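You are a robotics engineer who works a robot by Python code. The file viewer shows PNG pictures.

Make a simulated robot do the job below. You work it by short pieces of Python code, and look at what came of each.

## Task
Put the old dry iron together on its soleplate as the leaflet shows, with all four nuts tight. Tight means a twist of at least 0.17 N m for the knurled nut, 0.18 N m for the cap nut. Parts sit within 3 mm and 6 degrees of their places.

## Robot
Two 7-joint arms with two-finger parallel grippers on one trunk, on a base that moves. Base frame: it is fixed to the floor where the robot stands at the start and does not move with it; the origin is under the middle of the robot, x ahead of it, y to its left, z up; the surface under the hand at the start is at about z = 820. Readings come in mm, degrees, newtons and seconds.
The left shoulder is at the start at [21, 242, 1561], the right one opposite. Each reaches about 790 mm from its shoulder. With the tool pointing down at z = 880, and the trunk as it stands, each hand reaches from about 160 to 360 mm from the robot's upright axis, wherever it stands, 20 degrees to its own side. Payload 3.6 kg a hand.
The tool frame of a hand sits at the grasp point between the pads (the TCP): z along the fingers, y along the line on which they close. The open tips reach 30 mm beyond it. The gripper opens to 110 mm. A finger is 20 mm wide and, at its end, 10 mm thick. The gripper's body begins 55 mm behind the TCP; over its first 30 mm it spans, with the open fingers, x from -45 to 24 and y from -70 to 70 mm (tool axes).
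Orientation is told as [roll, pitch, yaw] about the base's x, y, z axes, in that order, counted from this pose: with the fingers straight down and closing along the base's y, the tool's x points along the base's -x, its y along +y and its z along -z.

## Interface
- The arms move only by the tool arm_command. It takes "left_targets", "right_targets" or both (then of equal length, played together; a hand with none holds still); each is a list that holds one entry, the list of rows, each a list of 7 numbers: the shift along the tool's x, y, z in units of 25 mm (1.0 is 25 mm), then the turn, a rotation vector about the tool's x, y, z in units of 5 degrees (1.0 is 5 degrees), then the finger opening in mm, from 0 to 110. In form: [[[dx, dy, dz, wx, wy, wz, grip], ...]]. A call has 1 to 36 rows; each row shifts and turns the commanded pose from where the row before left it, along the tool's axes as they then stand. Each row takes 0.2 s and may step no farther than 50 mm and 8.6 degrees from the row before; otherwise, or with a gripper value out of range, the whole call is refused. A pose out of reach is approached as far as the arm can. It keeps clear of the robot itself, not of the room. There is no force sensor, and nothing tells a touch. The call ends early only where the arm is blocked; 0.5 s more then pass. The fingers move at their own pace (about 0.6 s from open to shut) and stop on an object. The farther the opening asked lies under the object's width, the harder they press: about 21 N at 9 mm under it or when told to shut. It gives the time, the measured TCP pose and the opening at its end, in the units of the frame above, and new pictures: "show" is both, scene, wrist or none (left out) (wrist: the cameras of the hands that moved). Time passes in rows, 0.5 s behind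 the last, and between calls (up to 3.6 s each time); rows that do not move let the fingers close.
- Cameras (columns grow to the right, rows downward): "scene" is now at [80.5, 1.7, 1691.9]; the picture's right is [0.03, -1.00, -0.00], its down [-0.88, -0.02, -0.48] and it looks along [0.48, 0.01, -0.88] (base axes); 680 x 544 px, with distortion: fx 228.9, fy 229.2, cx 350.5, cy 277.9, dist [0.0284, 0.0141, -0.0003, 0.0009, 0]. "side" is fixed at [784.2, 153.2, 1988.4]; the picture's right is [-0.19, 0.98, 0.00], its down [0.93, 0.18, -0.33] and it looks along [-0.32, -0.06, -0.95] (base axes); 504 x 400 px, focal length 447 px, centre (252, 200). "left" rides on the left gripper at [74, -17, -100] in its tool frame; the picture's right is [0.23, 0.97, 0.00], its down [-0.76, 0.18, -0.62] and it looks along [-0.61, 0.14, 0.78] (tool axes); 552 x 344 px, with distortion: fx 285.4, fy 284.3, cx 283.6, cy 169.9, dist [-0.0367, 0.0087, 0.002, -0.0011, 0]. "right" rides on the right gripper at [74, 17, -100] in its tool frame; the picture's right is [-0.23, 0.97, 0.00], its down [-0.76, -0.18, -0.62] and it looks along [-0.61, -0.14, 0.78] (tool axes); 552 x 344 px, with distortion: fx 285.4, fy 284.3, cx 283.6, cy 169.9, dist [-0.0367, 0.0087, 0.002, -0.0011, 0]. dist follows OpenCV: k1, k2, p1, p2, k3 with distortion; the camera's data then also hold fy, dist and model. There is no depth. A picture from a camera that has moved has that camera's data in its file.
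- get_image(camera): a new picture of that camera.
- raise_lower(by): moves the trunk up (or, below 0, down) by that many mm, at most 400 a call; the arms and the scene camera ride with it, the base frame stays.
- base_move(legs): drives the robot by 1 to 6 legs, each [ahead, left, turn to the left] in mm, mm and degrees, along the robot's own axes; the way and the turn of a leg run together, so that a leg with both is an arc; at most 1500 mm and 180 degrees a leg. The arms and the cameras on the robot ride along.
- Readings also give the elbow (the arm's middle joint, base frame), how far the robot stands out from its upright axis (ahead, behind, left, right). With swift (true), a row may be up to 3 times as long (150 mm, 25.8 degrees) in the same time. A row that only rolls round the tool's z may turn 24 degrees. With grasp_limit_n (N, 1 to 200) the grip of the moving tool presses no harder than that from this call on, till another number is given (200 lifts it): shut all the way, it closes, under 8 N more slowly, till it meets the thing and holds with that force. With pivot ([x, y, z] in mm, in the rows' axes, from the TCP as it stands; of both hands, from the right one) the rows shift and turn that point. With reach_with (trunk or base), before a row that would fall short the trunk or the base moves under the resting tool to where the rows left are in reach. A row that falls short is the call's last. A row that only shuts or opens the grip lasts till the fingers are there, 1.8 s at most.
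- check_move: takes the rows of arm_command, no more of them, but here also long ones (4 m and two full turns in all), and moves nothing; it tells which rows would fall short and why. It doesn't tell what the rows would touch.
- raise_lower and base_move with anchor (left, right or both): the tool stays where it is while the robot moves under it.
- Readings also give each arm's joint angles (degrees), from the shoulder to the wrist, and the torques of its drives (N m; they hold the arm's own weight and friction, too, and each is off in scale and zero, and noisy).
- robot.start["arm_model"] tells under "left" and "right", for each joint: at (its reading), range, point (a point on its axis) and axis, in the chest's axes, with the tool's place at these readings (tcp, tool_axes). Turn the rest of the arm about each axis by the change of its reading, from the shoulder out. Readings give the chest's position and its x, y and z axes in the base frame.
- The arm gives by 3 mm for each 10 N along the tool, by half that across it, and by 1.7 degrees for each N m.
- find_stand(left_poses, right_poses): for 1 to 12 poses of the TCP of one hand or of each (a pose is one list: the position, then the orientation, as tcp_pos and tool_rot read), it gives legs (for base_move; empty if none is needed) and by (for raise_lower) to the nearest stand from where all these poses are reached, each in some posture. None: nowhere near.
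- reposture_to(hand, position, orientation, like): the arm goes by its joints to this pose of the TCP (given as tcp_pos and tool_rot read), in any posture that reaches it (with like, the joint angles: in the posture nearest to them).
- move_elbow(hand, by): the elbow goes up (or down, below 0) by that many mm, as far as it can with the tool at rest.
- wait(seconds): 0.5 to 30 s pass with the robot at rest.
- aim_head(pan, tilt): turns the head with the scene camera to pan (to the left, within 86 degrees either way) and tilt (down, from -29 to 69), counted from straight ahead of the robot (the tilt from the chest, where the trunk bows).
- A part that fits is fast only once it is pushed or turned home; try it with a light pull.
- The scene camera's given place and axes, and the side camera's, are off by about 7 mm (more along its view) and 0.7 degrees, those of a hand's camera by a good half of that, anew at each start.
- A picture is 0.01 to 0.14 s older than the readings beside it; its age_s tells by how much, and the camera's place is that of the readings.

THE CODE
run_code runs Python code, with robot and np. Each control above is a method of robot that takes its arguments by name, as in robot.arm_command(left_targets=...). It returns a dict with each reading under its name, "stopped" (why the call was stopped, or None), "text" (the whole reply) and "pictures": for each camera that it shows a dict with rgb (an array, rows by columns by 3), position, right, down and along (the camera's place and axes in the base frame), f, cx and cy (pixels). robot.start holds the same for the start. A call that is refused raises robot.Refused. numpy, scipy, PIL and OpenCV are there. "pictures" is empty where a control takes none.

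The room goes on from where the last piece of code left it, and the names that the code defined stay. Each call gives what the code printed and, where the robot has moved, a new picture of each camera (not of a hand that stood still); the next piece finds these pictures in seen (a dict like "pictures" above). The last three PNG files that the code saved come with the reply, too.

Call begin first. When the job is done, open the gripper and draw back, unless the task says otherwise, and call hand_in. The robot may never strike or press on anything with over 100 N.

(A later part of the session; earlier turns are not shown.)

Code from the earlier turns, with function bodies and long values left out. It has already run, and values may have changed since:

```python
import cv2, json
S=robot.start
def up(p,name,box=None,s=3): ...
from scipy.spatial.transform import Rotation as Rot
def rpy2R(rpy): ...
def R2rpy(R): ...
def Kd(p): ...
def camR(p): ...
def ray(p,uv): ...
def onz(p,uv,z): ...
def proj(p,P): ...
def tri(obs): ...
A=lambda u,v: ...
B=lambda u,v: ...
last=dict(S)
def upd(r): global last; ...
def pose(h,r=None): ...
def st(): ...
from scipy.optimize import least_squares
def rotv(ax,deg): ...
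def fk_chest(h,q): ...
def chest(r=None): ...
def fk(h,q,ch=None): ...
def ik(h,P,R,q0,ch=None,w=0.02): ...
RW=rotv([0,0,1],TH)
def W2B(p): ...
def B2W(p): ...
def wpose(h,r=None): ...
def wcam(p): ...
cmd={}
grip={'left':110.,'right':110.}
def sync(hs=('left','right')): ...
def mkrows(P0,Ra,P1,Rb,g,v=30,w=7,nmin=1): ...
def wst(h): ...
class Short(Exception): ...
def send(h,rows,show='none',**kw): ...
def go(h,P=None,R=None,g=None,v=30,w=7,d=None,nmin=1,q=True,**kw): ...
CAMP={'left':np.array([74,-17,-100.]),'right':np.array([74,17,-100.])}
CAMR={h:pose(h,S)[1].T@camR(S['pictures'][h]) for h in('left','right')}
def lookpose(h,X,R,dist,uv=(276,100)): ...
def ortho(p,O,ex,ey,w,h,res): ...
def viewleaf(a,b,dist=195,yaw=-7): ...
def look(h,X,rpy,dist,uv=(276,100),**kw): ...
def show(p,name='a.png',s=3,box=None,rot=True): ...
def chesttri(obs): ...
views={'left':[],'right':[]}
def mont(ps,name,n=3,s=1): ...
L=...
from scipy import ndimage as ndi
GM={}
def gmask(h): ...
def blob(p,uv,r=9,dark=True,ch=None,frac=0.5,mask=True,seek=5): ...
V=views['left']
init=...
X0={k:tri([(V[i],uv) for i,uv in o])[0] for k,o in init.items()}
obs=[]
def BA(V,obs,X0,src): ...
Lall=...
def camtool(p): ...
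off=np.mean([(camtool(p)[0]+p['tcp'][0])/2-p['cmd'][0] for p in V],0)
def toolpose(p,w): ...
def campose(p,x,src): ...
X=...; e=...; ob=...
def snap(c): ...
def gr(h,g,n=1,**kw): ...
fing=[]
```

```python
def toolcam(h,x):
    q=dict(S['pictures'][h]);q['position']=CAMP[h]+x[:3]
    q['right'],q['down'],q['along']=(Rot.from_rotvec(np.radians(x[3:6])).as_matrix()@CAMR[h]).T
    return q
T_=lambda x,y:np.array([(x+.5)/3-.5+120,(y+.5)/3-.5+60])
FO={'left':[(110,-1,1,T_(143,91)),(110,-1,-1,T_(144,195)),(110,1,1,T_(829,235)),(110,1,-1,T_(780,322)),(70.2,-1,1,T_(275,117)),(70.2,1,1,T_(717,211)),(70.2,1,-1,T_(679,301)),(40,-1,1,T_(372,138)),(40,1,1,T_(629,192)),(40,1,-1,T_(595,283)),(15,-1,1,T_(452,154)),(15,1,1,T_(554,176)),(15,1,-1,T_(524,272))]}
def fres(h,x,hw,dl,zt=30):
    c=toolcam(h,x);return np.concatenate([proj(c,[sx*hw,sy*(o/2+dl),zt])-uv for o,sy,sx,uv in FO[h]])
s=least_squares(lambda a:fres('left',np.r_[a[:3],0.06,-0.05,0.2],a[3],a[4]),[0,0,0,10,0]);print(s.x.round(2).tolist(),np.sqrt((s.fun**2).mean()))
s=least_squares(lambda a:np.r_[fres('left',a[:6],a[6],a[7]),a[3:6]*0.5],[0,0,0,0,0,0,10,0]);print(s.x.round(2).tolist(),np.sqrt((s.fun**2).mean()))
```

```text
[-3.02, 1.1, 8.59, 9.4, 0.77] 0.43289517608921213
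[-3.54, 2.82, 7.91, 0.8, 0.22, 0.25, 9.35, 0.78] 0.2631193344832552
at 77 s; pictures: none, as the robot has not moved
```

```python
CAL={'left':np.array([-2.6,1.3,7.9,0.07,-0.05,0.25]),'right':np.zeros(6)}
WT=(1,1,0,1,1,0)
def tp(p): 
    k=('tp',WT)
    if k not in p:p[k]=toolpose(p,WT)
    return p[k]
def C(p): return campose(p,CAL[p['hand']],WT)
def TC(h): return toolcam(h,CAL[h])
cmd['left']=(cmd['left'][0]+off,cmd['left'][1]);off=np.zeros(3)
go('left',[480,340,1030],g=110)
sv=[]
for X_,rpy,d in [([470,146,880],[0,0,-90],250),([470,146,880],[0,-25,-90],250),([470,146,880],[0,-15,-45],260),([470,146,880],[0,-20,0],260),([470,146,880],[0,-15,-135],260),([470,146,880],[0,0,-180],260)]:
    R=rpy2R(rpy);print(lookpose('left',X_,R,d))
    sv.append(look('left',X_,rpy,d))
mont(sv,'a.png',2,1.8)
```

```text
left [ 478.7  340.5 1030.4] [-0.2 -0.2 -0.1] op 110.1 err [-1.3  0.5  0.4] [-0.2 -0.2 -0.1] elb [ 320.2  582.5 1255.5] q [  73   66  -85  128  107 -102   94]
[ 469.6  175.5 1006.9]
left [ 467.8  175.3 1008.8] [  0.2  -0.1 -90.1] op 110.1 err [-1.9 -0.3  1.9] [-0.1 -0.2 -0.1] elb [ 426.8  462.4 1199.4] q [  71   34  -87  122  105 -111   33]
[469.6 226.4 982.5]
left [467.9 229.1 980.5] [  0.1 -25.1 -90. ] op 110.1 err [-1.8  2.7 -2. ] [-0.1 -0.1  0. ] elb [ 318.1  554.9 1181.8] q [ 49  57 -70 124  94 -77  -6]
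[ 421.4  193.1 1002.6]
left [ 420.5  194.8 1002.6] [  0.  -15.1 -45.2] op 110.1 err [-0.9  1.6 -0. ] [-0.1 -0.1 -0.2] elb [ 359.7  514.2 1160.9] q [  54   46  -79  141   81 -106   78]
[391.8 145.  996.2]
!! ["left hand out of reach, approached as far as the arm can: row 6 (row 6: the arm would meet the robot's body; short by 7.0 mm and 6.0 degrees)"] None
left [398.9 159.2 997.6] [  0.4 -18.8 -12.3] op 110.1 err [0. 0. 0.] [0. 0. 0.] elb [ 386.4  451.8 1124.4] q [  53   32  -88  142   81 -131  136]
Traceback (most recent call last):
  File "code21", line 15, in <module>
    sv.append(look('left',X_,rpy,d))
              ~~~~^^^^^^^^^^^^^^^^^
  File "code11", line 5, in look
    go(h,P,R,**kw);p=snap(h);views[h].append(p);return p
    ~~^^^^^^^^^^^^
  File "code8", line 43, in go
    r=send(h,mkrows(P0,Ra,P,R,grip[h],v,w,nmin),**kw)
  File "code8", line 34, in send
    print('!!',bad,r['stopped']);sync([h]);wst(h);raise Short()
                                                  ^^^^^^^^^^^^^
Short
at 87 s; pictures: scene, left, side
```

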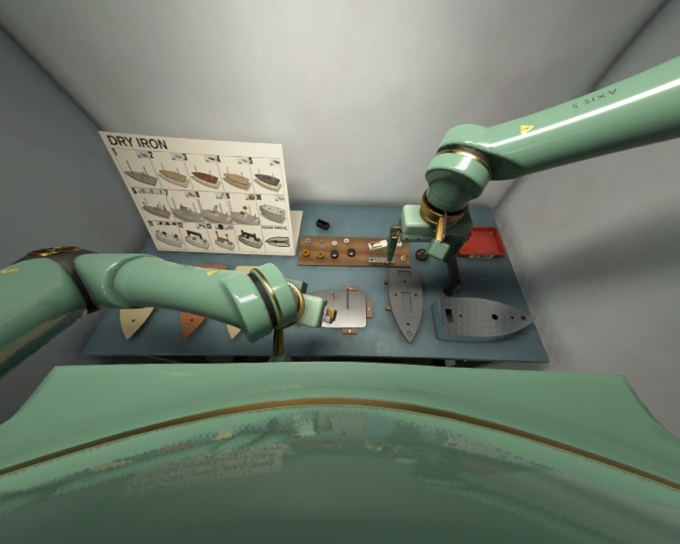

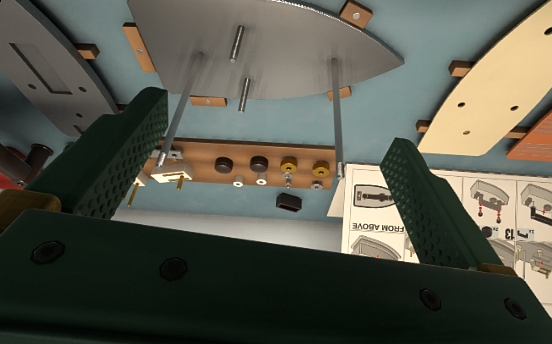

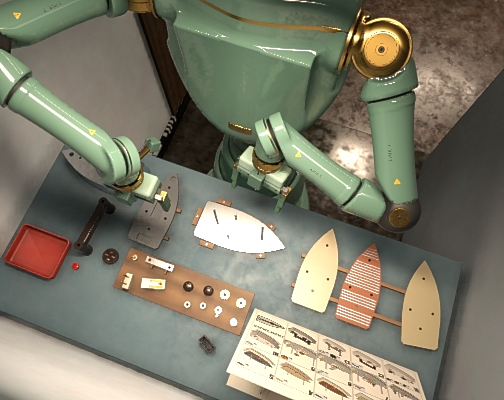

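```python
p=snap('left');sv.append(p);views['left'].append(p)
def chk(h,P,R):
    if np.ndim(R)==1:R=rpy2R(R)
    rows=mkrows(*cmd[h],np.array(P,float),R,grip[h],40,8)[:36]
    r=robot.check_move(**{h+'_targets':[rows]});return r
print(chk('left',[470,200,1010],[0,0,-90]))
go('left',[470,200,1015],[0,0,-90])
for X_,rpy,d in [([470,146,880],[0,-15,-135],260),([470,146,880],[0,0,-180],260)]:
    R=rpy2R(rpy);print(chk('left',lookpose('left',X_,R,d),R)['text'])
    sv.append(look('left',X_,rpy,d))
mont(sv,'a.png',2,1.8)
```

```text
{'stopped': None, 'text': 'every row is in reach', 'every row is in reach': '', 'pictures': {}}
left [ 469.5  200.5 1014.6] [ -0.1   0.  -89.9] op 110.1 err [-0.5  0.5 -0.4] [-0.   0.1  0.1] elb [ 404.9  482.2 1177. ] q [  63   38  -77  124  108 -121   34]
every row is in reach
left [ 517.2  196.5 1002.5] [   0.1  -15.6 -135.1] op 110.1 err [ 0.1  1.9 -0.1] [-0.5  0.4 -0.1] elb [ 391.3  466.7 1143.5] q [  53   35  -61  107  116 -120  -31]
every row is in reach
left [ 501.6  147.3 1017.8] [  0.    0.2 179.9] op 110.1 err [-2.1  0.2  1.8] [-0.  -0.2 -0.1] elb [ 418.8  416.7 1142.2] q [  58   25  -68  113  110 -134  -53]
at 93 s; pictures: scene, left, side, a.png
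```

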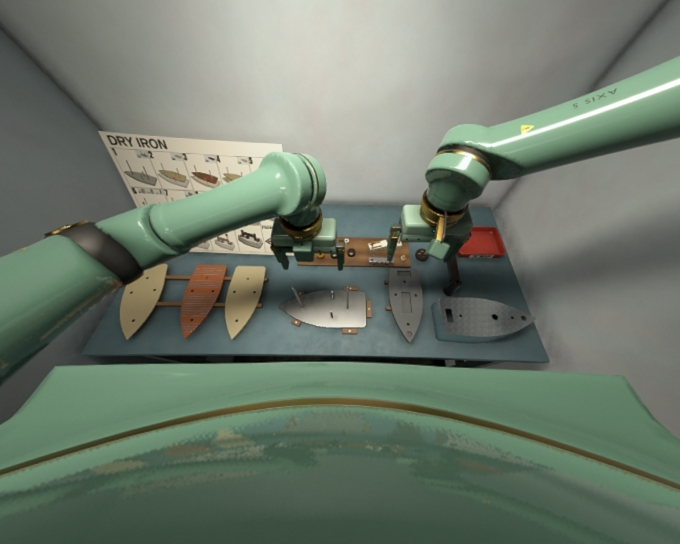

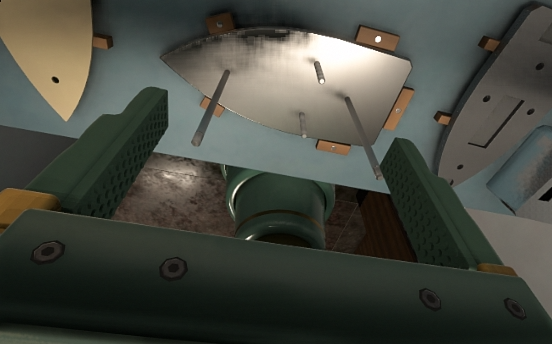

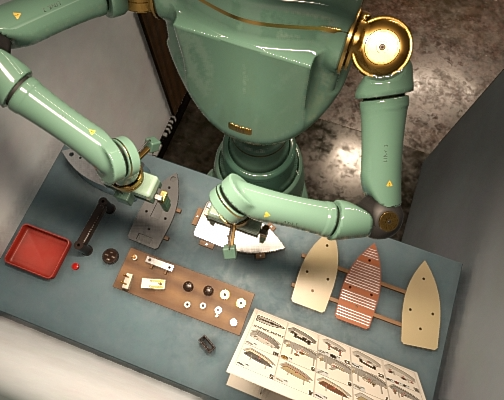

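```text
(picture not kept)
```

```python
def M_(x,y,s=1.8,n=2):
    x=(x+.5)/s-.5;y=(y+.5)/s-.5;i=int(y//344)*n+int(x//552);return i,np.array([x%552,y%344])
def trim(vs,pts,s=1.8,n=2):
    return tri([(C(vs[i]),uv) for i,uv in [M_(*q,s,n) for q in pts]])
PT={'F':[(514,142),(1480,277),(594,885),(1606,936),(385,1477),(1346,1496)],'B':[(447,416),(1437,391),(339,971),(1283,917),(562,1632),(1677,1557)],
'sn':[(419,227),(1419,205),(400,775),(1412,727),(484,1476),(1540,1481)],'sf':[(527,247),(1523,226),(470,845),(1429,817),(573,1439),(1573,1384)],
'k_r':[(452,323),(326,826),(1245,710),(602,1502),(1711,1437)],'k_nr':[(363,245),(1369,183),(304,712),(1592,1505)],'k_fr':[(560,283),(1563,222),(447,858),(1367,802),(661,1418),(1673,1308)],'k_ff':[(602,40),(1618,18),(637,742),(1388,1282)],'k_nf':[(1634,648),(360,1305)],
'nose':[(1720,731),(1282,1341)],'Fb':[(513,38),(1514,14),(583,688),(1595,728),(440,1283),(1403,1366)],'snb':[(431,185),(1428,141),(414,722),(1428,668),(487,1422),(1537,1443)]}
G={}
for k,v in PT.items():
    G[k],e=trim(sv,v);print(k,G[k],e)
def crop(p,X,r=16,s=8,draw=None,cam=None,gain=1):
    c=cam or C(p);uv=proj(c,np.array(X,float));u,v=np.round(uv).astype(int)
    im=cv2.copyMakeBorder(p['rgb'],300,300,300,300,cv2.BORDER_CONSTANT)
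    u=int(np.clip(u,-200,750));v=int(np.clip(v,-200,540))
    w=im[v+300-r:v+300+r,u+300-r:u+300+r]
    if gain!=1:w=(255*(w/255.)**(1/gain)).astype(np.uint8)
    w=cv2.resize(w,None,fx=s,fy=s,interpolation=cv2.INTER_CUBIC)
    for j,D in enumerate(draw or []):
        q=(proj(c,np.array(D,float).reshape(-1,3))-[u-r,v-r]+.5)*s-.5
        col=[(255,0,0),(0,255,0),(0,160,255),(255,255,0),(255,0,255)][j%5]
        if len(q)==1:cv2.drawMarker(w,tuple(int(a) for a in q[0].round()),col,cv2.MARKER_CROSS,9,1)
        else:cv2.polylines(w,[(q*16).round().astype(np.int32)],False,col,1,cv2.LINE_AA,4)
    return w
def circ(X,r,R=np.eye(3),n=40):
    a=np.linspace(0,2*np.pi,n+1);return np.array(X,float)+np.c_[r*np.cos(a),r*np.sin(a),0*a]@R.T
def grid(ims,name,n):
    mont(list(ims),name,n,1)
grid([crop(p,G[k],16,9,[circ(G[k],3),[G[k],G[k]-[0,0,20]]]) for k in('F','B','sn','sf') for p in sv],'a.png',6)
```

```text
F [465.7 195.1 957.3] [2.6, 1.1, 1.8, 0.5, 0.6, 1.0]
B [464.6  70.3 957.1] [1.3, 1.6, 1.5, 0.7, 0.6, 1.3]
sn [437.5 111.5 873.8] [1.9, 0.6, 0.8, 1.0, 0.6, 0.7]
sf [492.8 111.4 873.1] [1.8, 0.4, 1.8, 0.3, 0.4, 0.6]
k_r [464.7   9.4 826.9] [0.5, 0.2, 0.9, 0.9, 0.5]
k_nr [401.4  64.  829.1] [1.4, 0.6, 0.9, 0.4]
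k_fr [528.   61.9 827.6] [1.7, 0.4, 0.5, 0.8, 2.0, 0.8]
k_ff [507.4 206.6 828.5] [1.6, 1.0, 0.9, 0.6]
k_nf [423.9 207.3 828.2] [1.3, 1.3]
nose [465.9 259.9 827.5] [0.5, 0.5]
Fb [465.8 195.8 828.1] [1.2, 1.8, 0.5, 1.8, 0.5, 0.7]
snb [436.5 111.8 828.9] [1.3, 2.0, 0.2, 1.3, 1.9, 0.8]
at 93 s; pictures: a.png
```

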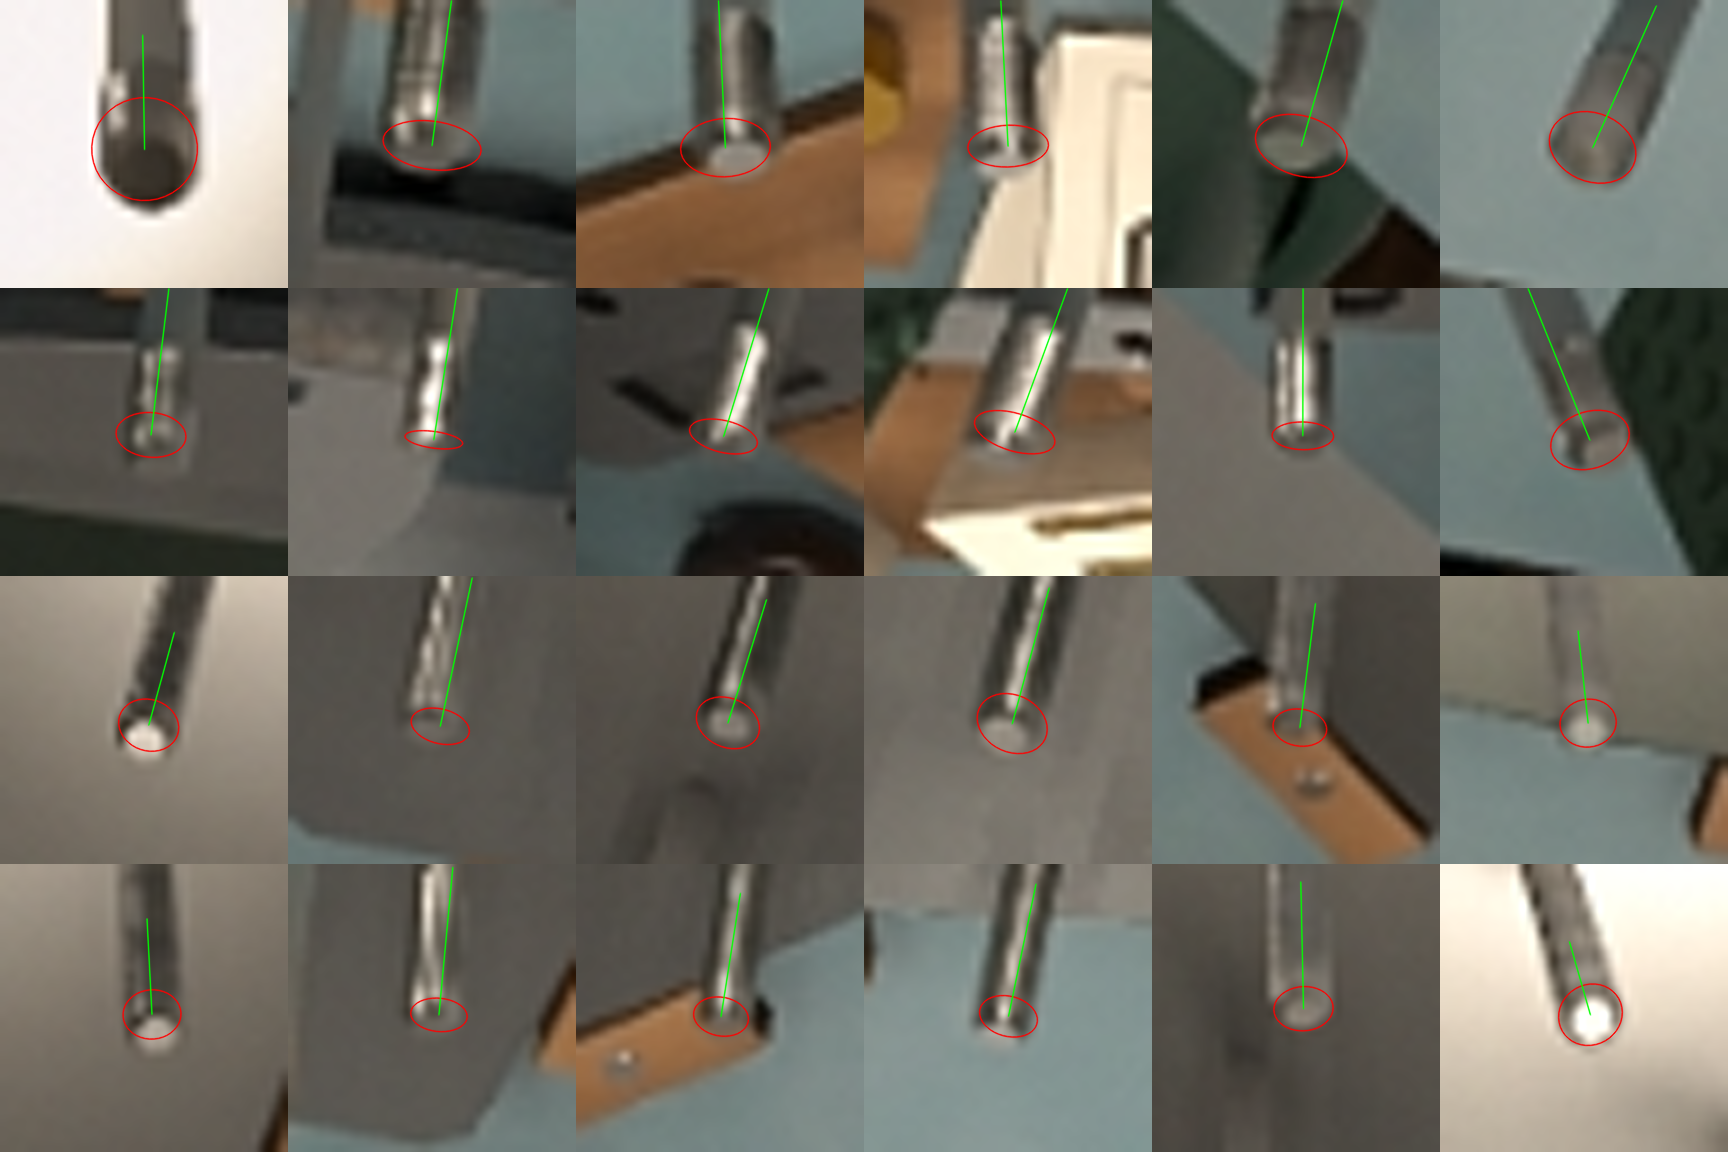

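```python
def BA2(h,V,obs,X0,x0,fing=True,sp=0.42,sr=0.07,spx=0.25):
    ks=[k for k in X0 if sum(o[1]==k for o in obs)>=2];ob=[o for o in obs if o[1] in ks];nv=len(V)
    K,dd=Kd(V[0]);vi=np.array([o[0] for o in ob]);ki=np.array([ks.index(o[1]) for o in ob]);uv=np.array([o[2] for o in ob]);sg=np.array([o[3] if len(o)>3 else spx for o in ob])[:,None]
    TP=np.array([tp(p)[0] for p in V]);TR=np.array([tp(p)[1] for p in V])
    def f(a):
        x=a[:6];dv=a[8:8+6*nv].reshape(-1,6);X=a[8+6*nv:].reshape(-1,3)
        Rt=Rot.from_rotvec(np.radians(dv[:,3:])).as_matrix()@TR;Pt=TP+dv[:,:3]
        Rc=Rt@Rot.from_rotvec(np.radians(x[3:6])).as_matrix()@CAMR[h];Pc=Pt+Rt@(CAMP[h]+x[:3])
        Q=np.einsum('ni,nij->nj',X[ki]-Pc[vi],Rc[vi])
        e=(cv2.projectPoints(Q,np.zeros(3),np.zeros(3),K,dd)[0].reshape(-1,2)-uv)/sg
        r=[e.ravel(),(dv/[sp,sp,sp,sr,sr,sr]).ravel(),x/[5,5,8,.5,.5,.5],[(a[6]-9.5)/1,(a[7]-.7)/1]]
        if fing:r.append(fres(h,x,a[6],a[7])/0.5)
        return np.concatenate(r)
    s=least_squares(f,np.r_[x0,9.4,.77,np.zeros(6*nv),np.concatenate([X0[k] for k in ks])],loss='soft_l1',f_scale=2)
    e=s.fun[:2*len(ob)].reshape(-1,2)*sg;dv=s.x[8:8+6*nv].reshape(-1,6)
    print('rms',np.sqrt((e**2).mean()).round(2),'x',s.x[:8].round(2).tolist(),'sd',np.sqrt(np.diag(np.linalg.inv(s.jac.T@s.jac)))[:6].round(2).tolist(),'dv rms',np.sqrt((dv**2).mean(0)).round(2).tolist())
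    return s.x[:6],dict(zip(ks,s.x[8+6*nv:].reshape(-1,3))),dv,ob,e
VL=views['left'];print(len(VL))
x,Xs,_,_=BA(V[:14],obs,X0,WT)
LM={**Xs,**{k:G[k] for k in G if k.startswith('k_')}}
def findobs(V,LM,seek=4):
    ob=[]
    for i,p in enumerate(V):
        for k,X in LM.items():
            c=C(p)
            if (X-c['position'])@c['along']<50:continue
            b=blob(p,proj(c,X),r=7,dark=False,ch=[-.5,0,1.5],seek=3) if k.startswith('k_') else blob(p,proj(c,X),r=10,seek=seek)
            if b is not None and np.linalg.norm(b-proj(c,X))<3.5:ob.append((i,k,b))
    return ob
obL=findobs(VL,LM)
for k in('F','B','sn','sf'):
    LM[k]=G[k]
    for q in PT[k]:
        i,uv=M_(*q);obL.append((14+i,k,uv,0.9))
x,XL,dv,ob,e=BA2('left',VL,obL,LM,CAL['left'])
for k in XL:print(k,XL[k].round(2).tolist(),sum(o[1]==k for o in ob))
CAL['left']=x
def top(p,u0,u1,v0,v1,z,res=0.25,step=10,cam=None):
    c=cam or C(p);im=ortho(c,np.array([u1,v1,z],float),np.array([0,-1.,0]),np.array([-1.,0,0]),v1-v0,u1-u0,res).copy()
    for v in range(int(np.ceil(v0/step)*step),int(v1),step):
        x=int(round((v1-v)/res));cv2.line(im,(x,0),(x,6),(255,255,0),1)
        if v%(2*step)==0:cv2.putText(im,str(v),(x-12,18),0,0.4,(255,255,0),1)
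    for u in range(int(np.ceil(u0/step)*step),int(u1),step):
        y=int(round((u1-u)/res));cv2.line(im,(0,y),(6,y),(255,255,0),1)
        if u%(2*step)==0:cv2.putText(im,str(u),(8,y+4),0,0.4,(255,255,0),1)
    return im
grid([top(VL[0],370,610,290,550,831.5),top(VL[8],370,610,290,550,831.5)],'a.png',2)
```

```text
20
(1, 1, 0, 1, 1, 0) 70 rms 0.32 x [-2.18, 1.19, 7.07, 0.08, -0.03, 0.1] sd [0.54, 0.34, 1.07, 0.09, 0.07, 0.17]
rms 0.22 x [-2.62, 0.53, 7.79, -0.09, -0.01, 0.09, 9.5, 0.99] sd [0.25, 0.18, 0.27, 0.05, 0.07, 0.06] dv rms [0.31, 0.31, 0.21, 0.02, 0.02, 0.03]
aF [423.62, 362.18, 833.31] 7
aR [507.33, 333.73, 833.4] 15
aL [507.64, 389.68, 833.28] 15
aB [549.5, 361.48, 833.61] 15
eF [424.17, 477.18, 834.36] 5
eR [507.98, 448.69, 834.27] 8
eB [549.92, 476.44, 835.06] 6
eL [508.3, 504.66, 834.4] 3
k_r [465.04, 9.47, 827.02] 2
k_nr [401.82, 61.84, 826.11] 3
k_fr [528.41, 61.51, 826.36] 3
k_ff [507.84, 206.88, 827.68] 12
k_nf [423.45, 207.21, 827.36] 4
F [465.77, 195.07, 956.99] 6
B [465.07, 69.86, 956.66] 6
sn [437.83, 111.15, 872.98] 6
sf [493.29, 111.09, 872.34] 6
at 93 s; pictures: none, as the robot has not moved
```

View /workdir/runs/start0/a.png

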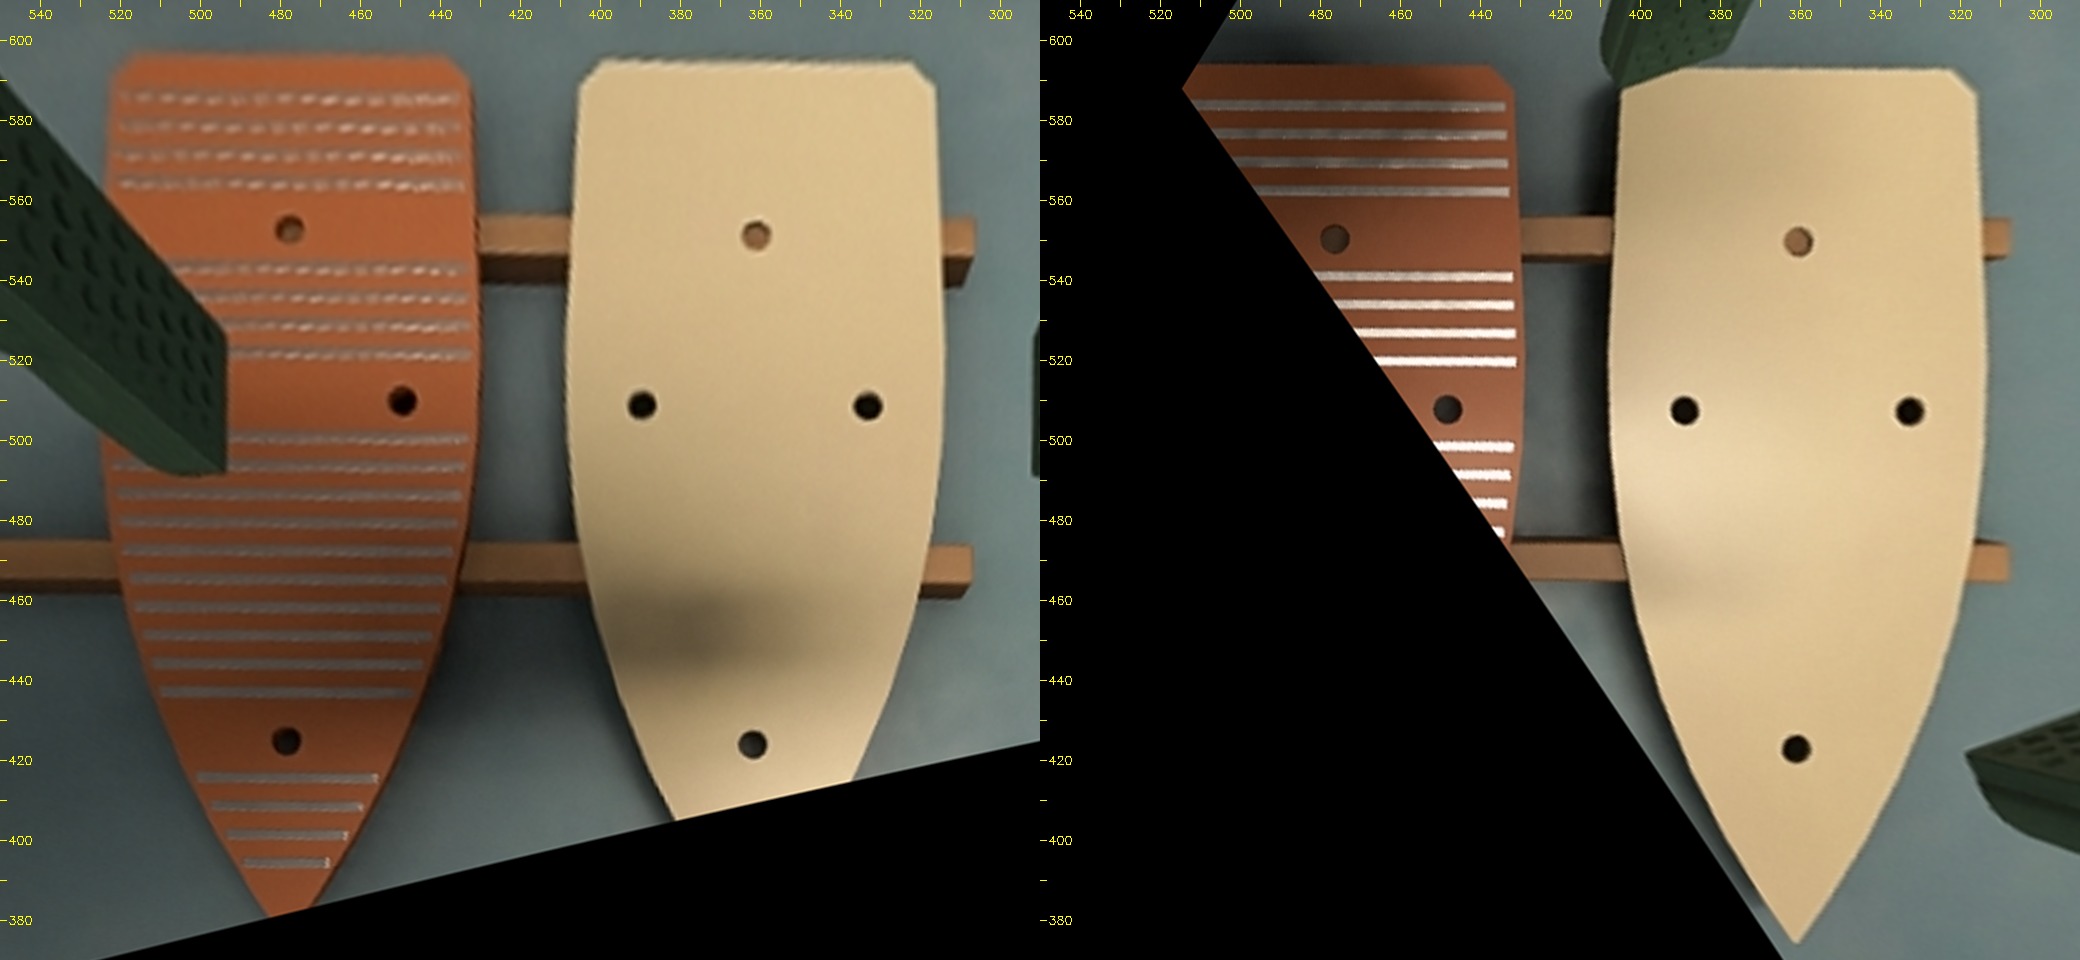

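```python
go('left',[500,230,1040],[0,0,-90])
Pr=cmd['right'][0];print(Pr)
R=rpy2R([0,-55,-90]);P=lookpose('left',Pr+[-25,0,75],R,290);print(P,chk('left',P,R)['text'])
go('left',P,R);p=snap('left');gp=p
c=C(p);Pr,Rr=wpose('right')
ims=[]
for yy in(0,17):
    im=ortho(c,Pr+Rr@[120,yy,-200],-Rr[:,0],Rr[:,2],200,240,0.25).copy()
    for xx in range(-60,120,20):
        cv2.line(im,(int((120-xx)*4),0),(int((120-xx)*4),960),(255,255,0),1);cv2.putText(im,str(xx),(int((120-xx)*4)+2,12),0,.45,(255,255,0))
    for zz in range(-180,40,20):
        cv2.line(im,(0,(zz+200)*4),(800,(zz+200)*4),(255,255,0),1);cv2.putText(im,str(zz),(2,(zz+200)*4-2),0,.45,(255,255,0))
    ims.append(im)
grid(ims,'a.png',2);print(Rr.T@(c['position']-Pr))
```

```text
left [ 498.2  230.6 1039.4] [  0.1  -0.1 -89.9] op 110.1 err [-1.8  0.6 -0.6] [-0.1 -0.1  0.1] elb [ 399.5  499.4 1200.6] q [  66   43  -74  122  113 -120   26]
[ 514.1  -84.4 1041.7]
[ 486.    75.7 1172.5] every row is in reach
left [ 485.5   78.5 1172.7] [  0.  -55.  -90.1] op 110.1 err [-0.5  2.8  0.2] [-0.   0.  -0.1] elb [ 383.3  462.  1133.9] q [ 50  32 -45 126 106 -83   8]
[  44.9  274.2 -124.7]
at 98 s; pictures: scene, left, side, a.png
```

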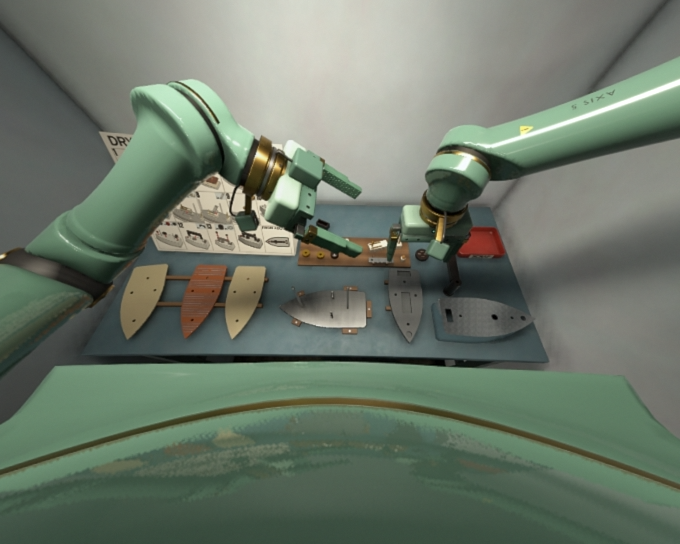

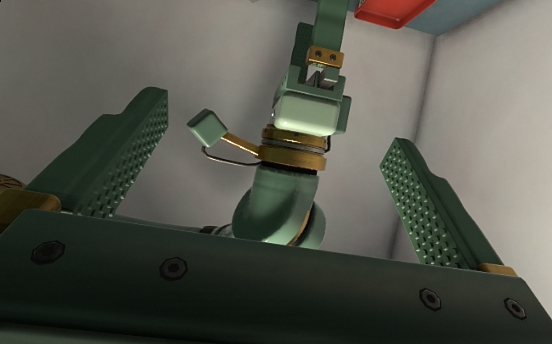

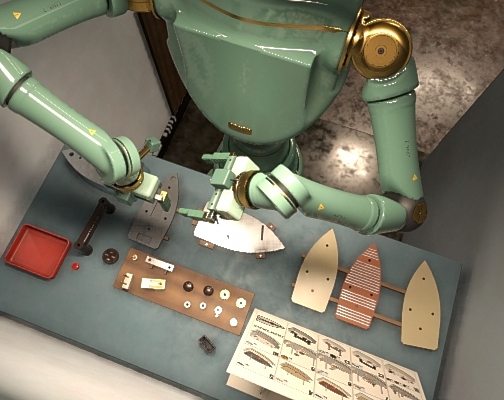

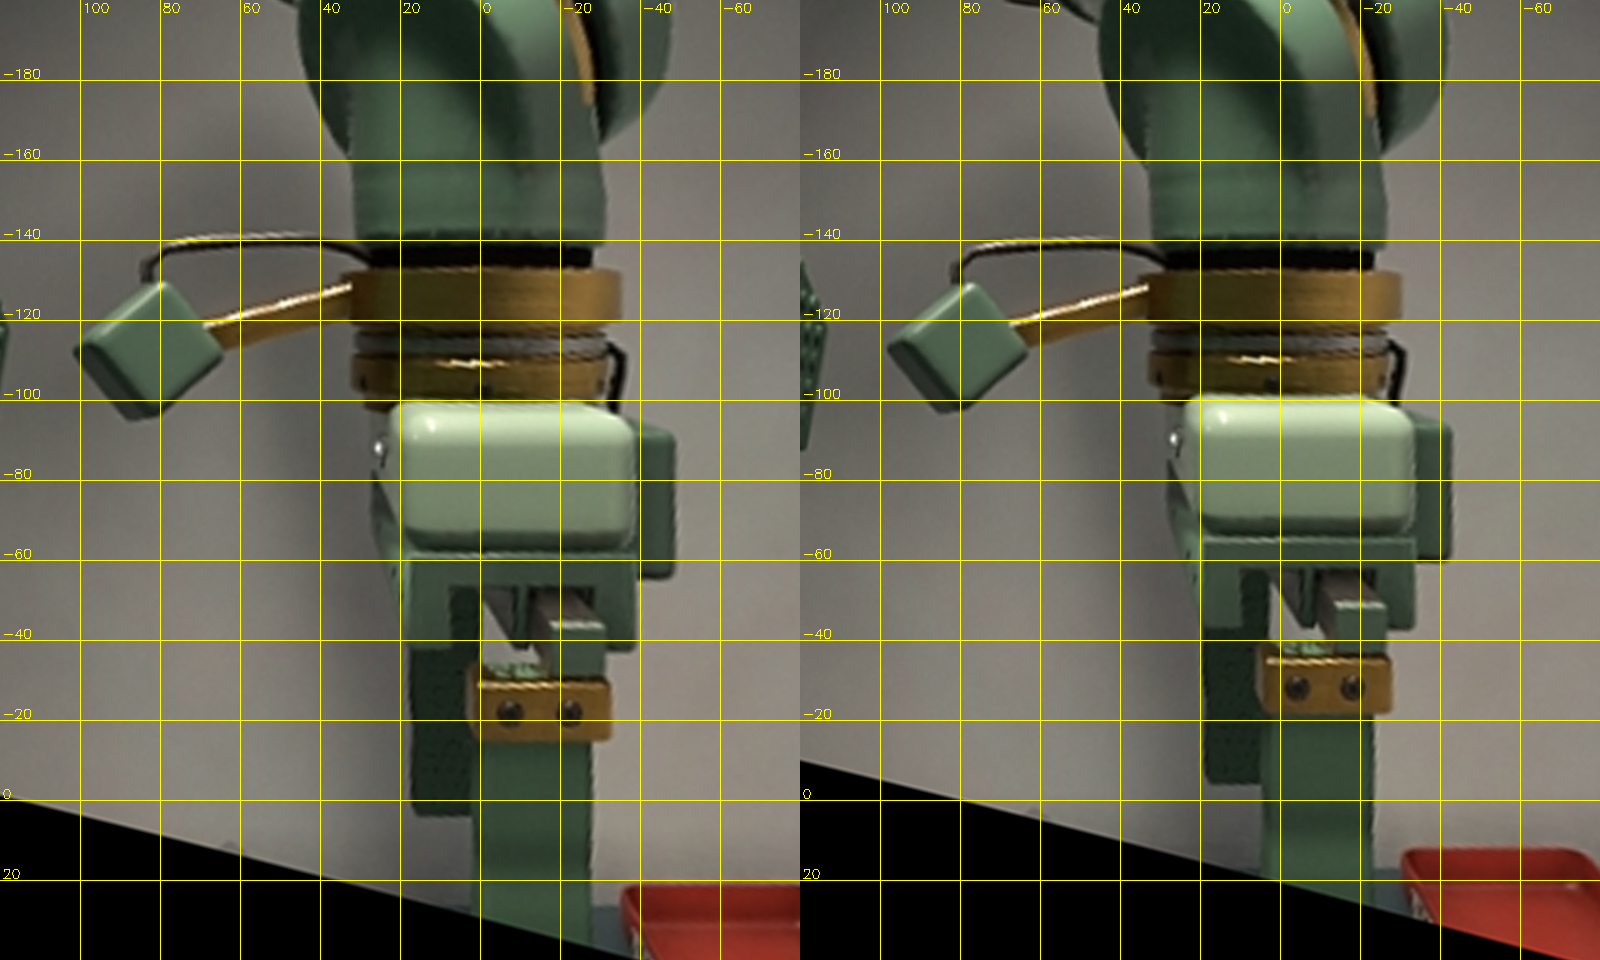

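```python
go('left',[500,260,1040],[0,0,-90])
go('right',[620,-130,1040],[0,0,0])
upd(robot.move_elbow(hand='left',by=80));wst('left')
for P,y in [([506,362,858],-180),([506,362,1000],-180),([465,112,1000],-270),([465,112,860],-270),([506,630,858],-180)]:
    q,e=ik('left',W2B(P),RW@rpy2R([0,0,y]),np.array([72,50,-95,115,100,-95,-120.]));print(P,q,e)
go('left',[506,362,940],[0,0,-180])
p=snap('left');views['left'].append(p)
```

```text
left [ 499.1  262.4 1039.4] [ -0.2  -0.2 -89.8] op 110.1 err [-0.9  2.4 -0.6] [-0.2  0.2  0.2] elb [ 376.6  522.7 1202.6] q [  64   48  -71  123  112 -119   21]
right [ 619.9 -125.4 1041.4] [ 0.1  0.2 -0.2] op 110.0 err [-0.1  4.6  1.4] [ 0.1  0.2 -0.2] elb [ 444.6 -321.9 1354. ] q [ 106   32 -124   93 -100   75 -147]
left [ 497.9  261.6 1038.8] [ -0.2  -0.2 -89.8] op 110.1 err [-2.1  1.6 -1.2] [-0.2  0.2  0.2] elb [ 396.9  529.1 1280.6] q [ 88  49 -99 123 109 -96  14]
[506, 362, 858] [  59.    55.1  -94.5  101.7   82.4  -74.4 -104.8] 0.004745546825591715
[506, 362, 1000] [ 76.6  64.3 -92.9 118.8 102.4 -93.  -95.6] 0.0036559272536224006
[465, 112, 1000] [  76.5   21.8  -94.9  114.9  103.9 -104.8 -142.5] 0.003600200228341268
[465, 112, 860] [  61.6   18.7 -101.6   98.2   82.   -89.2 -156.2] 0.007373382608438898
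[506, 630, 858] [  55.4   70.1  -89.8   68.9  107.3  -61.  -165. ] 0.01580788079157467
left [504.5 363.5 937.8] [   0.4    0.  -179.9] op 110.1 err [-1.5  1.5 -2.2] [-0.4 -0.   0.1] elb [ 333.1  570.5 1235.1] q [  70   62  -96  113   93  -83 -100]
at 106 s; pictures: scene, right, left, side
```

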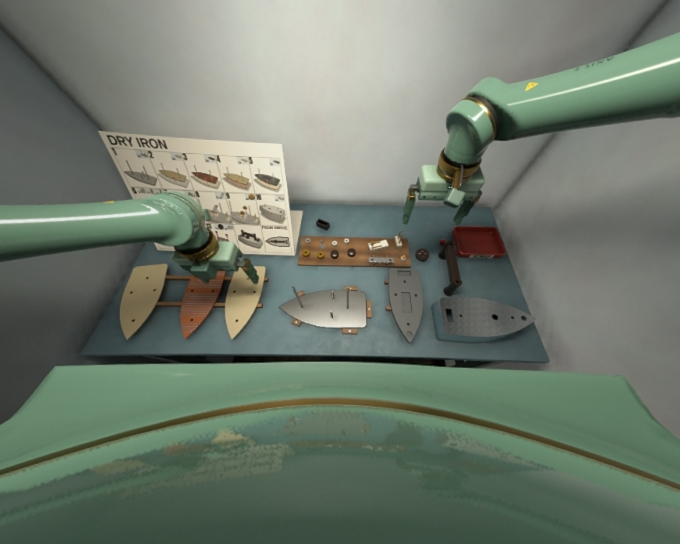

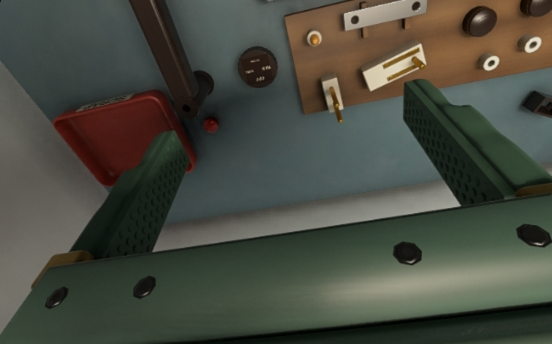

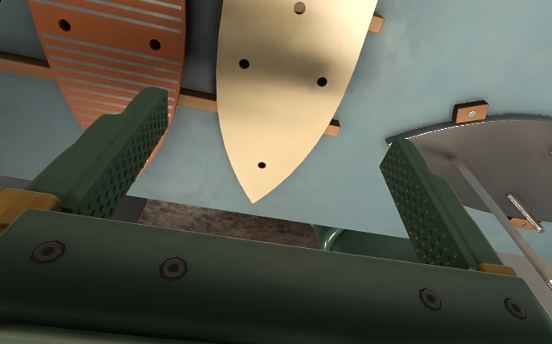

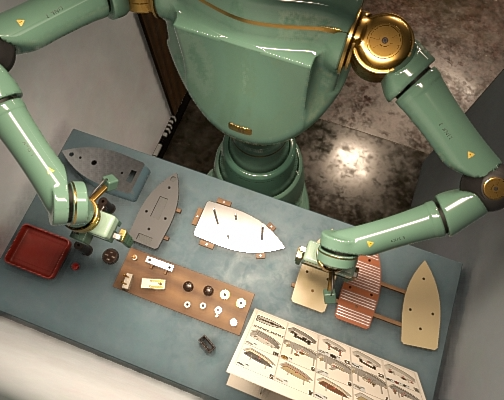

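```python
def camat(h,Pt,Rt,p=None):
    x=CAL[h];q=dict(p or S['pictures'][h]);q['position']=Pt+Rt@(CAMP[h]+x[:3])
    q['right'],q['down'],q['along']=(Rt@Rot.from_rotvec(np.radians(x[3:6])).as_matrix()@CAMR[h]).T
    return q
def locate(p,pairs,sp=0.6,sr=0.08,spx=0.3,setit=True):
    P0,Ra=tp(p);h=p['hand']
    def po(a):return P0+a[:3],Rot.from_rotvec(np.radians(a[3:])).as_matrix()@Ra
    def f(a):
        c=camat(h,*po(a));return np.concatenate([(proj(c,X)-uv)/spx for X,uv in pairs]+[a/[sp,sp,sp,sr,sr,sr]])
    s=least_squares(f,np.zeros(6),loss='soft_l1',f_scale=2);P,R=po(s.x)
    print('locate n',len(pairs),'shift',s.x.round(2).tolist(),'res',(np.abs(s.fun[:-6]).max()*spx).round(2) if pairs else None,'->',P.round(2).tolist(),R2rpy(R).round(2).tolist())
    if setit:p['tp',WT]=(P,R)
    return P,R
def gmask_op(h,op):
    m=np.zeros((344,552),np.uint8);c=TC(h)
    for sy in(-1,1):
        for (z0,z1,t,w) in((8,30,10.5,10.5),(-45,12,19,12)):
            pts=np.array([[sx*w,sy*(op/2+dy),z] for sx in(-1,1) for dy in(0,t) for z in(z0,z1)])
            cv2.fillConvexPoly(m,cv2.convexHull(np.clip(proj(c,pts),-2000,2000).round().astype(np.int32)),1)
    cv2.fillPoly(m,[np.array([(0,204),(552,276),(552,344),(0,344)] if h=='left' else [(0,264),(552,192),(552,344),(0,344)])],1)
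    return m
def lmpairs(p,LMs,r=11,tol=5):
    c=C(p);GM[p['hand']]=gmask_op(p['hand'],p['op']);out=[]
    for k,X in LMs.items():
        d=(X-c['position'])@c['along']
        if d<50:continue
        uv=proj(c,X)
        b=blob(p,uv,r=int(6+900/d/2),dark=False,ch=[-.5,0,1.5],seek=3) if k.startswith('k_') else blob(p,uv,r=int(5+1200/d),seek=4)
        if b is not None and np.linalg.norm(b-uv)<tol:out.append((X,b))
    return out
def fix(h,LMs):
    p=snap(h);views[h].append(p);cmd[h]=locate(p,lmpairs(p,LMs));return p
LMs={k:XL[k] for k in XL if k[0] in'aek'}
p=fix('left',LMs)
go('left',[506,361.7,880],[0,0,-180.3],g=103,v=20);p=fix('left',LMs)
go('left',[506,361.7,870],[0,0,-180.3],v=10);p=fix('left',LMs)
show(p,'a.png',3)
```

```text
locate n 7 shift [-0.1, -0.61, 0.45, 0.02, 0.02, -0.08] res 2.92 -> [504.79, 362.06, 938.63] [0.36, -0.0, 179.97]
left [506.2 361.3 880.6] [  -0.2   -0.2 -179.9] op 102.8 err [ 0.2 -0.4  0.6] [0.2 0.2 0.4] elb [ 341.1  557.4 1203.4] q [  64   57  -97  105   85  -76 -103]
locate n 6 shift [-0.24, -0.14, -0.41, 0.01, 0.03, -0.11] res 2.95 -> [506.46, 361.39, 880.24] [-0.25, -0.16, 179.99]
left [506.2 363.5 871.4] [ -0.2  -0.2 179.5] op 102.8 err [0.2 1.8 1.4] [ 0.2  0.2 -0.2] elb [ 340.3  552.7 1200.1] q [  62   56  -97  104   84  -75 -104]
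locate n 5 shift [-0.09, -0.66, -0.69, 0.05, 0.0, -0.05] res 0.4 -> [505.99, 361.33, 870.21] [-0.25, -0.2, 179.45]
at 108 s; pictures: scene, left, side, a.png
```

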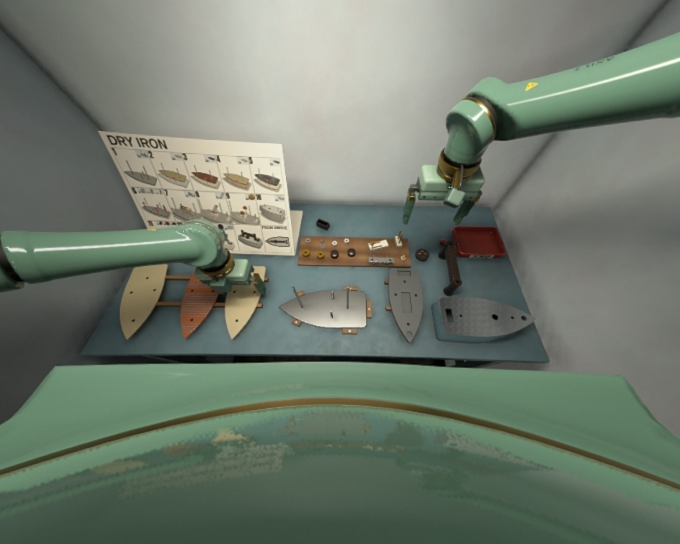

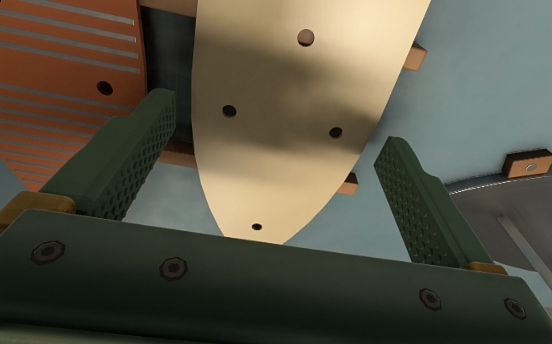

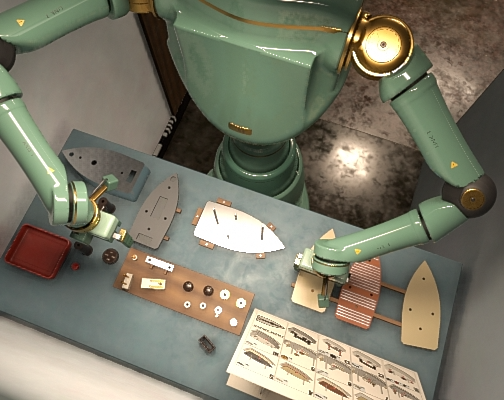

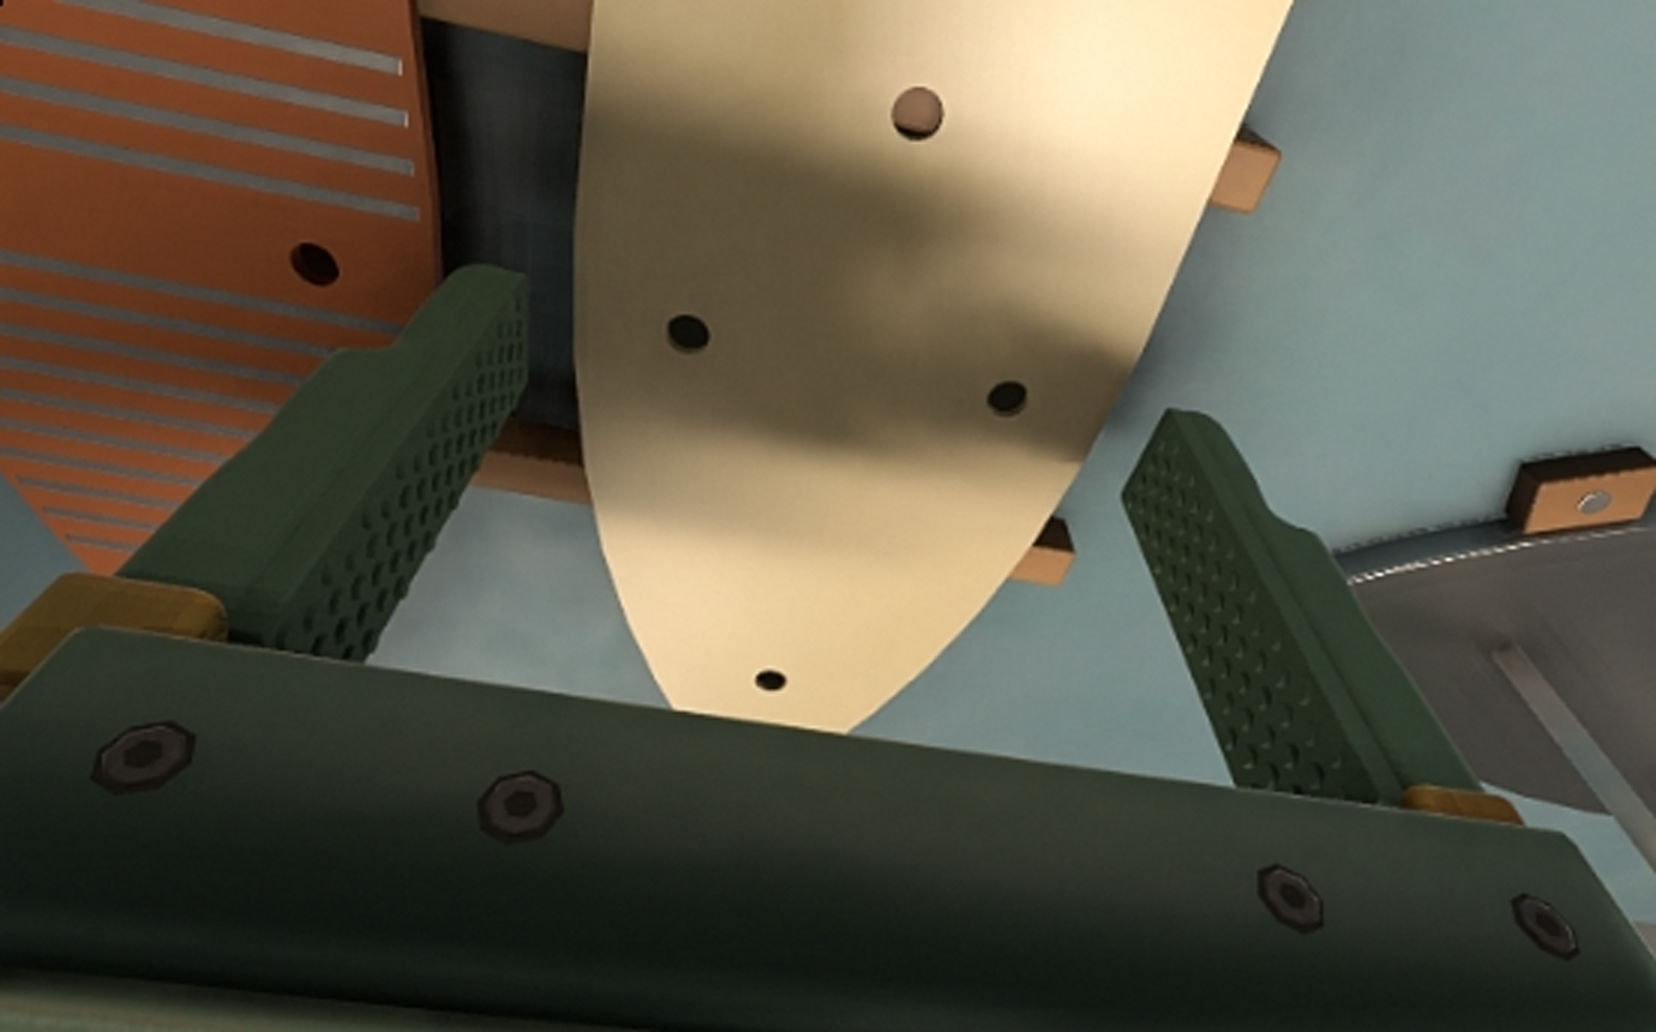

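```python
go('left',[501.5,361.7,858],[0,0,-180.3],v=6);p0=fix('left',LMs)
gr('left',80,grasp_limit_n=10)
p1=snap('left')
go('left',d=[0,0,15],v=5);p2=snap('left');print(last['left_opening'])
mont([p0,p1,p2],'a.png',2,1.8)
```

```text
left [502.6 362.5 857.3] [  0.3   0.3 179.5] op 102.8 err [ 1.1  0.8 -0.7] [-0.3 -0.3 -0.2] elb [ 338.4  551.9 1195.8] q [  61   56  -97  103   82  -73 -105]
locate n 4 shift [-0.66, -0.31, 0.42, -0.04, 0.03, 0.08] res 4.57 -> [502.4, 361.47, 858.11] [0.3, 0.31, 179.57]
opening 92.8
left [501.9 362.1 873.1] [  0.3   0.2 179.5] op 92.8 err [-0.5  0.7 -0. ] [-0.   0.1 -0.1] elb [ 339.8  555.7 1200.9] q [  62   57  -97  105   84  -75 -104]
92.8
at 111 s; pictures: scene, left, side, a.png
```

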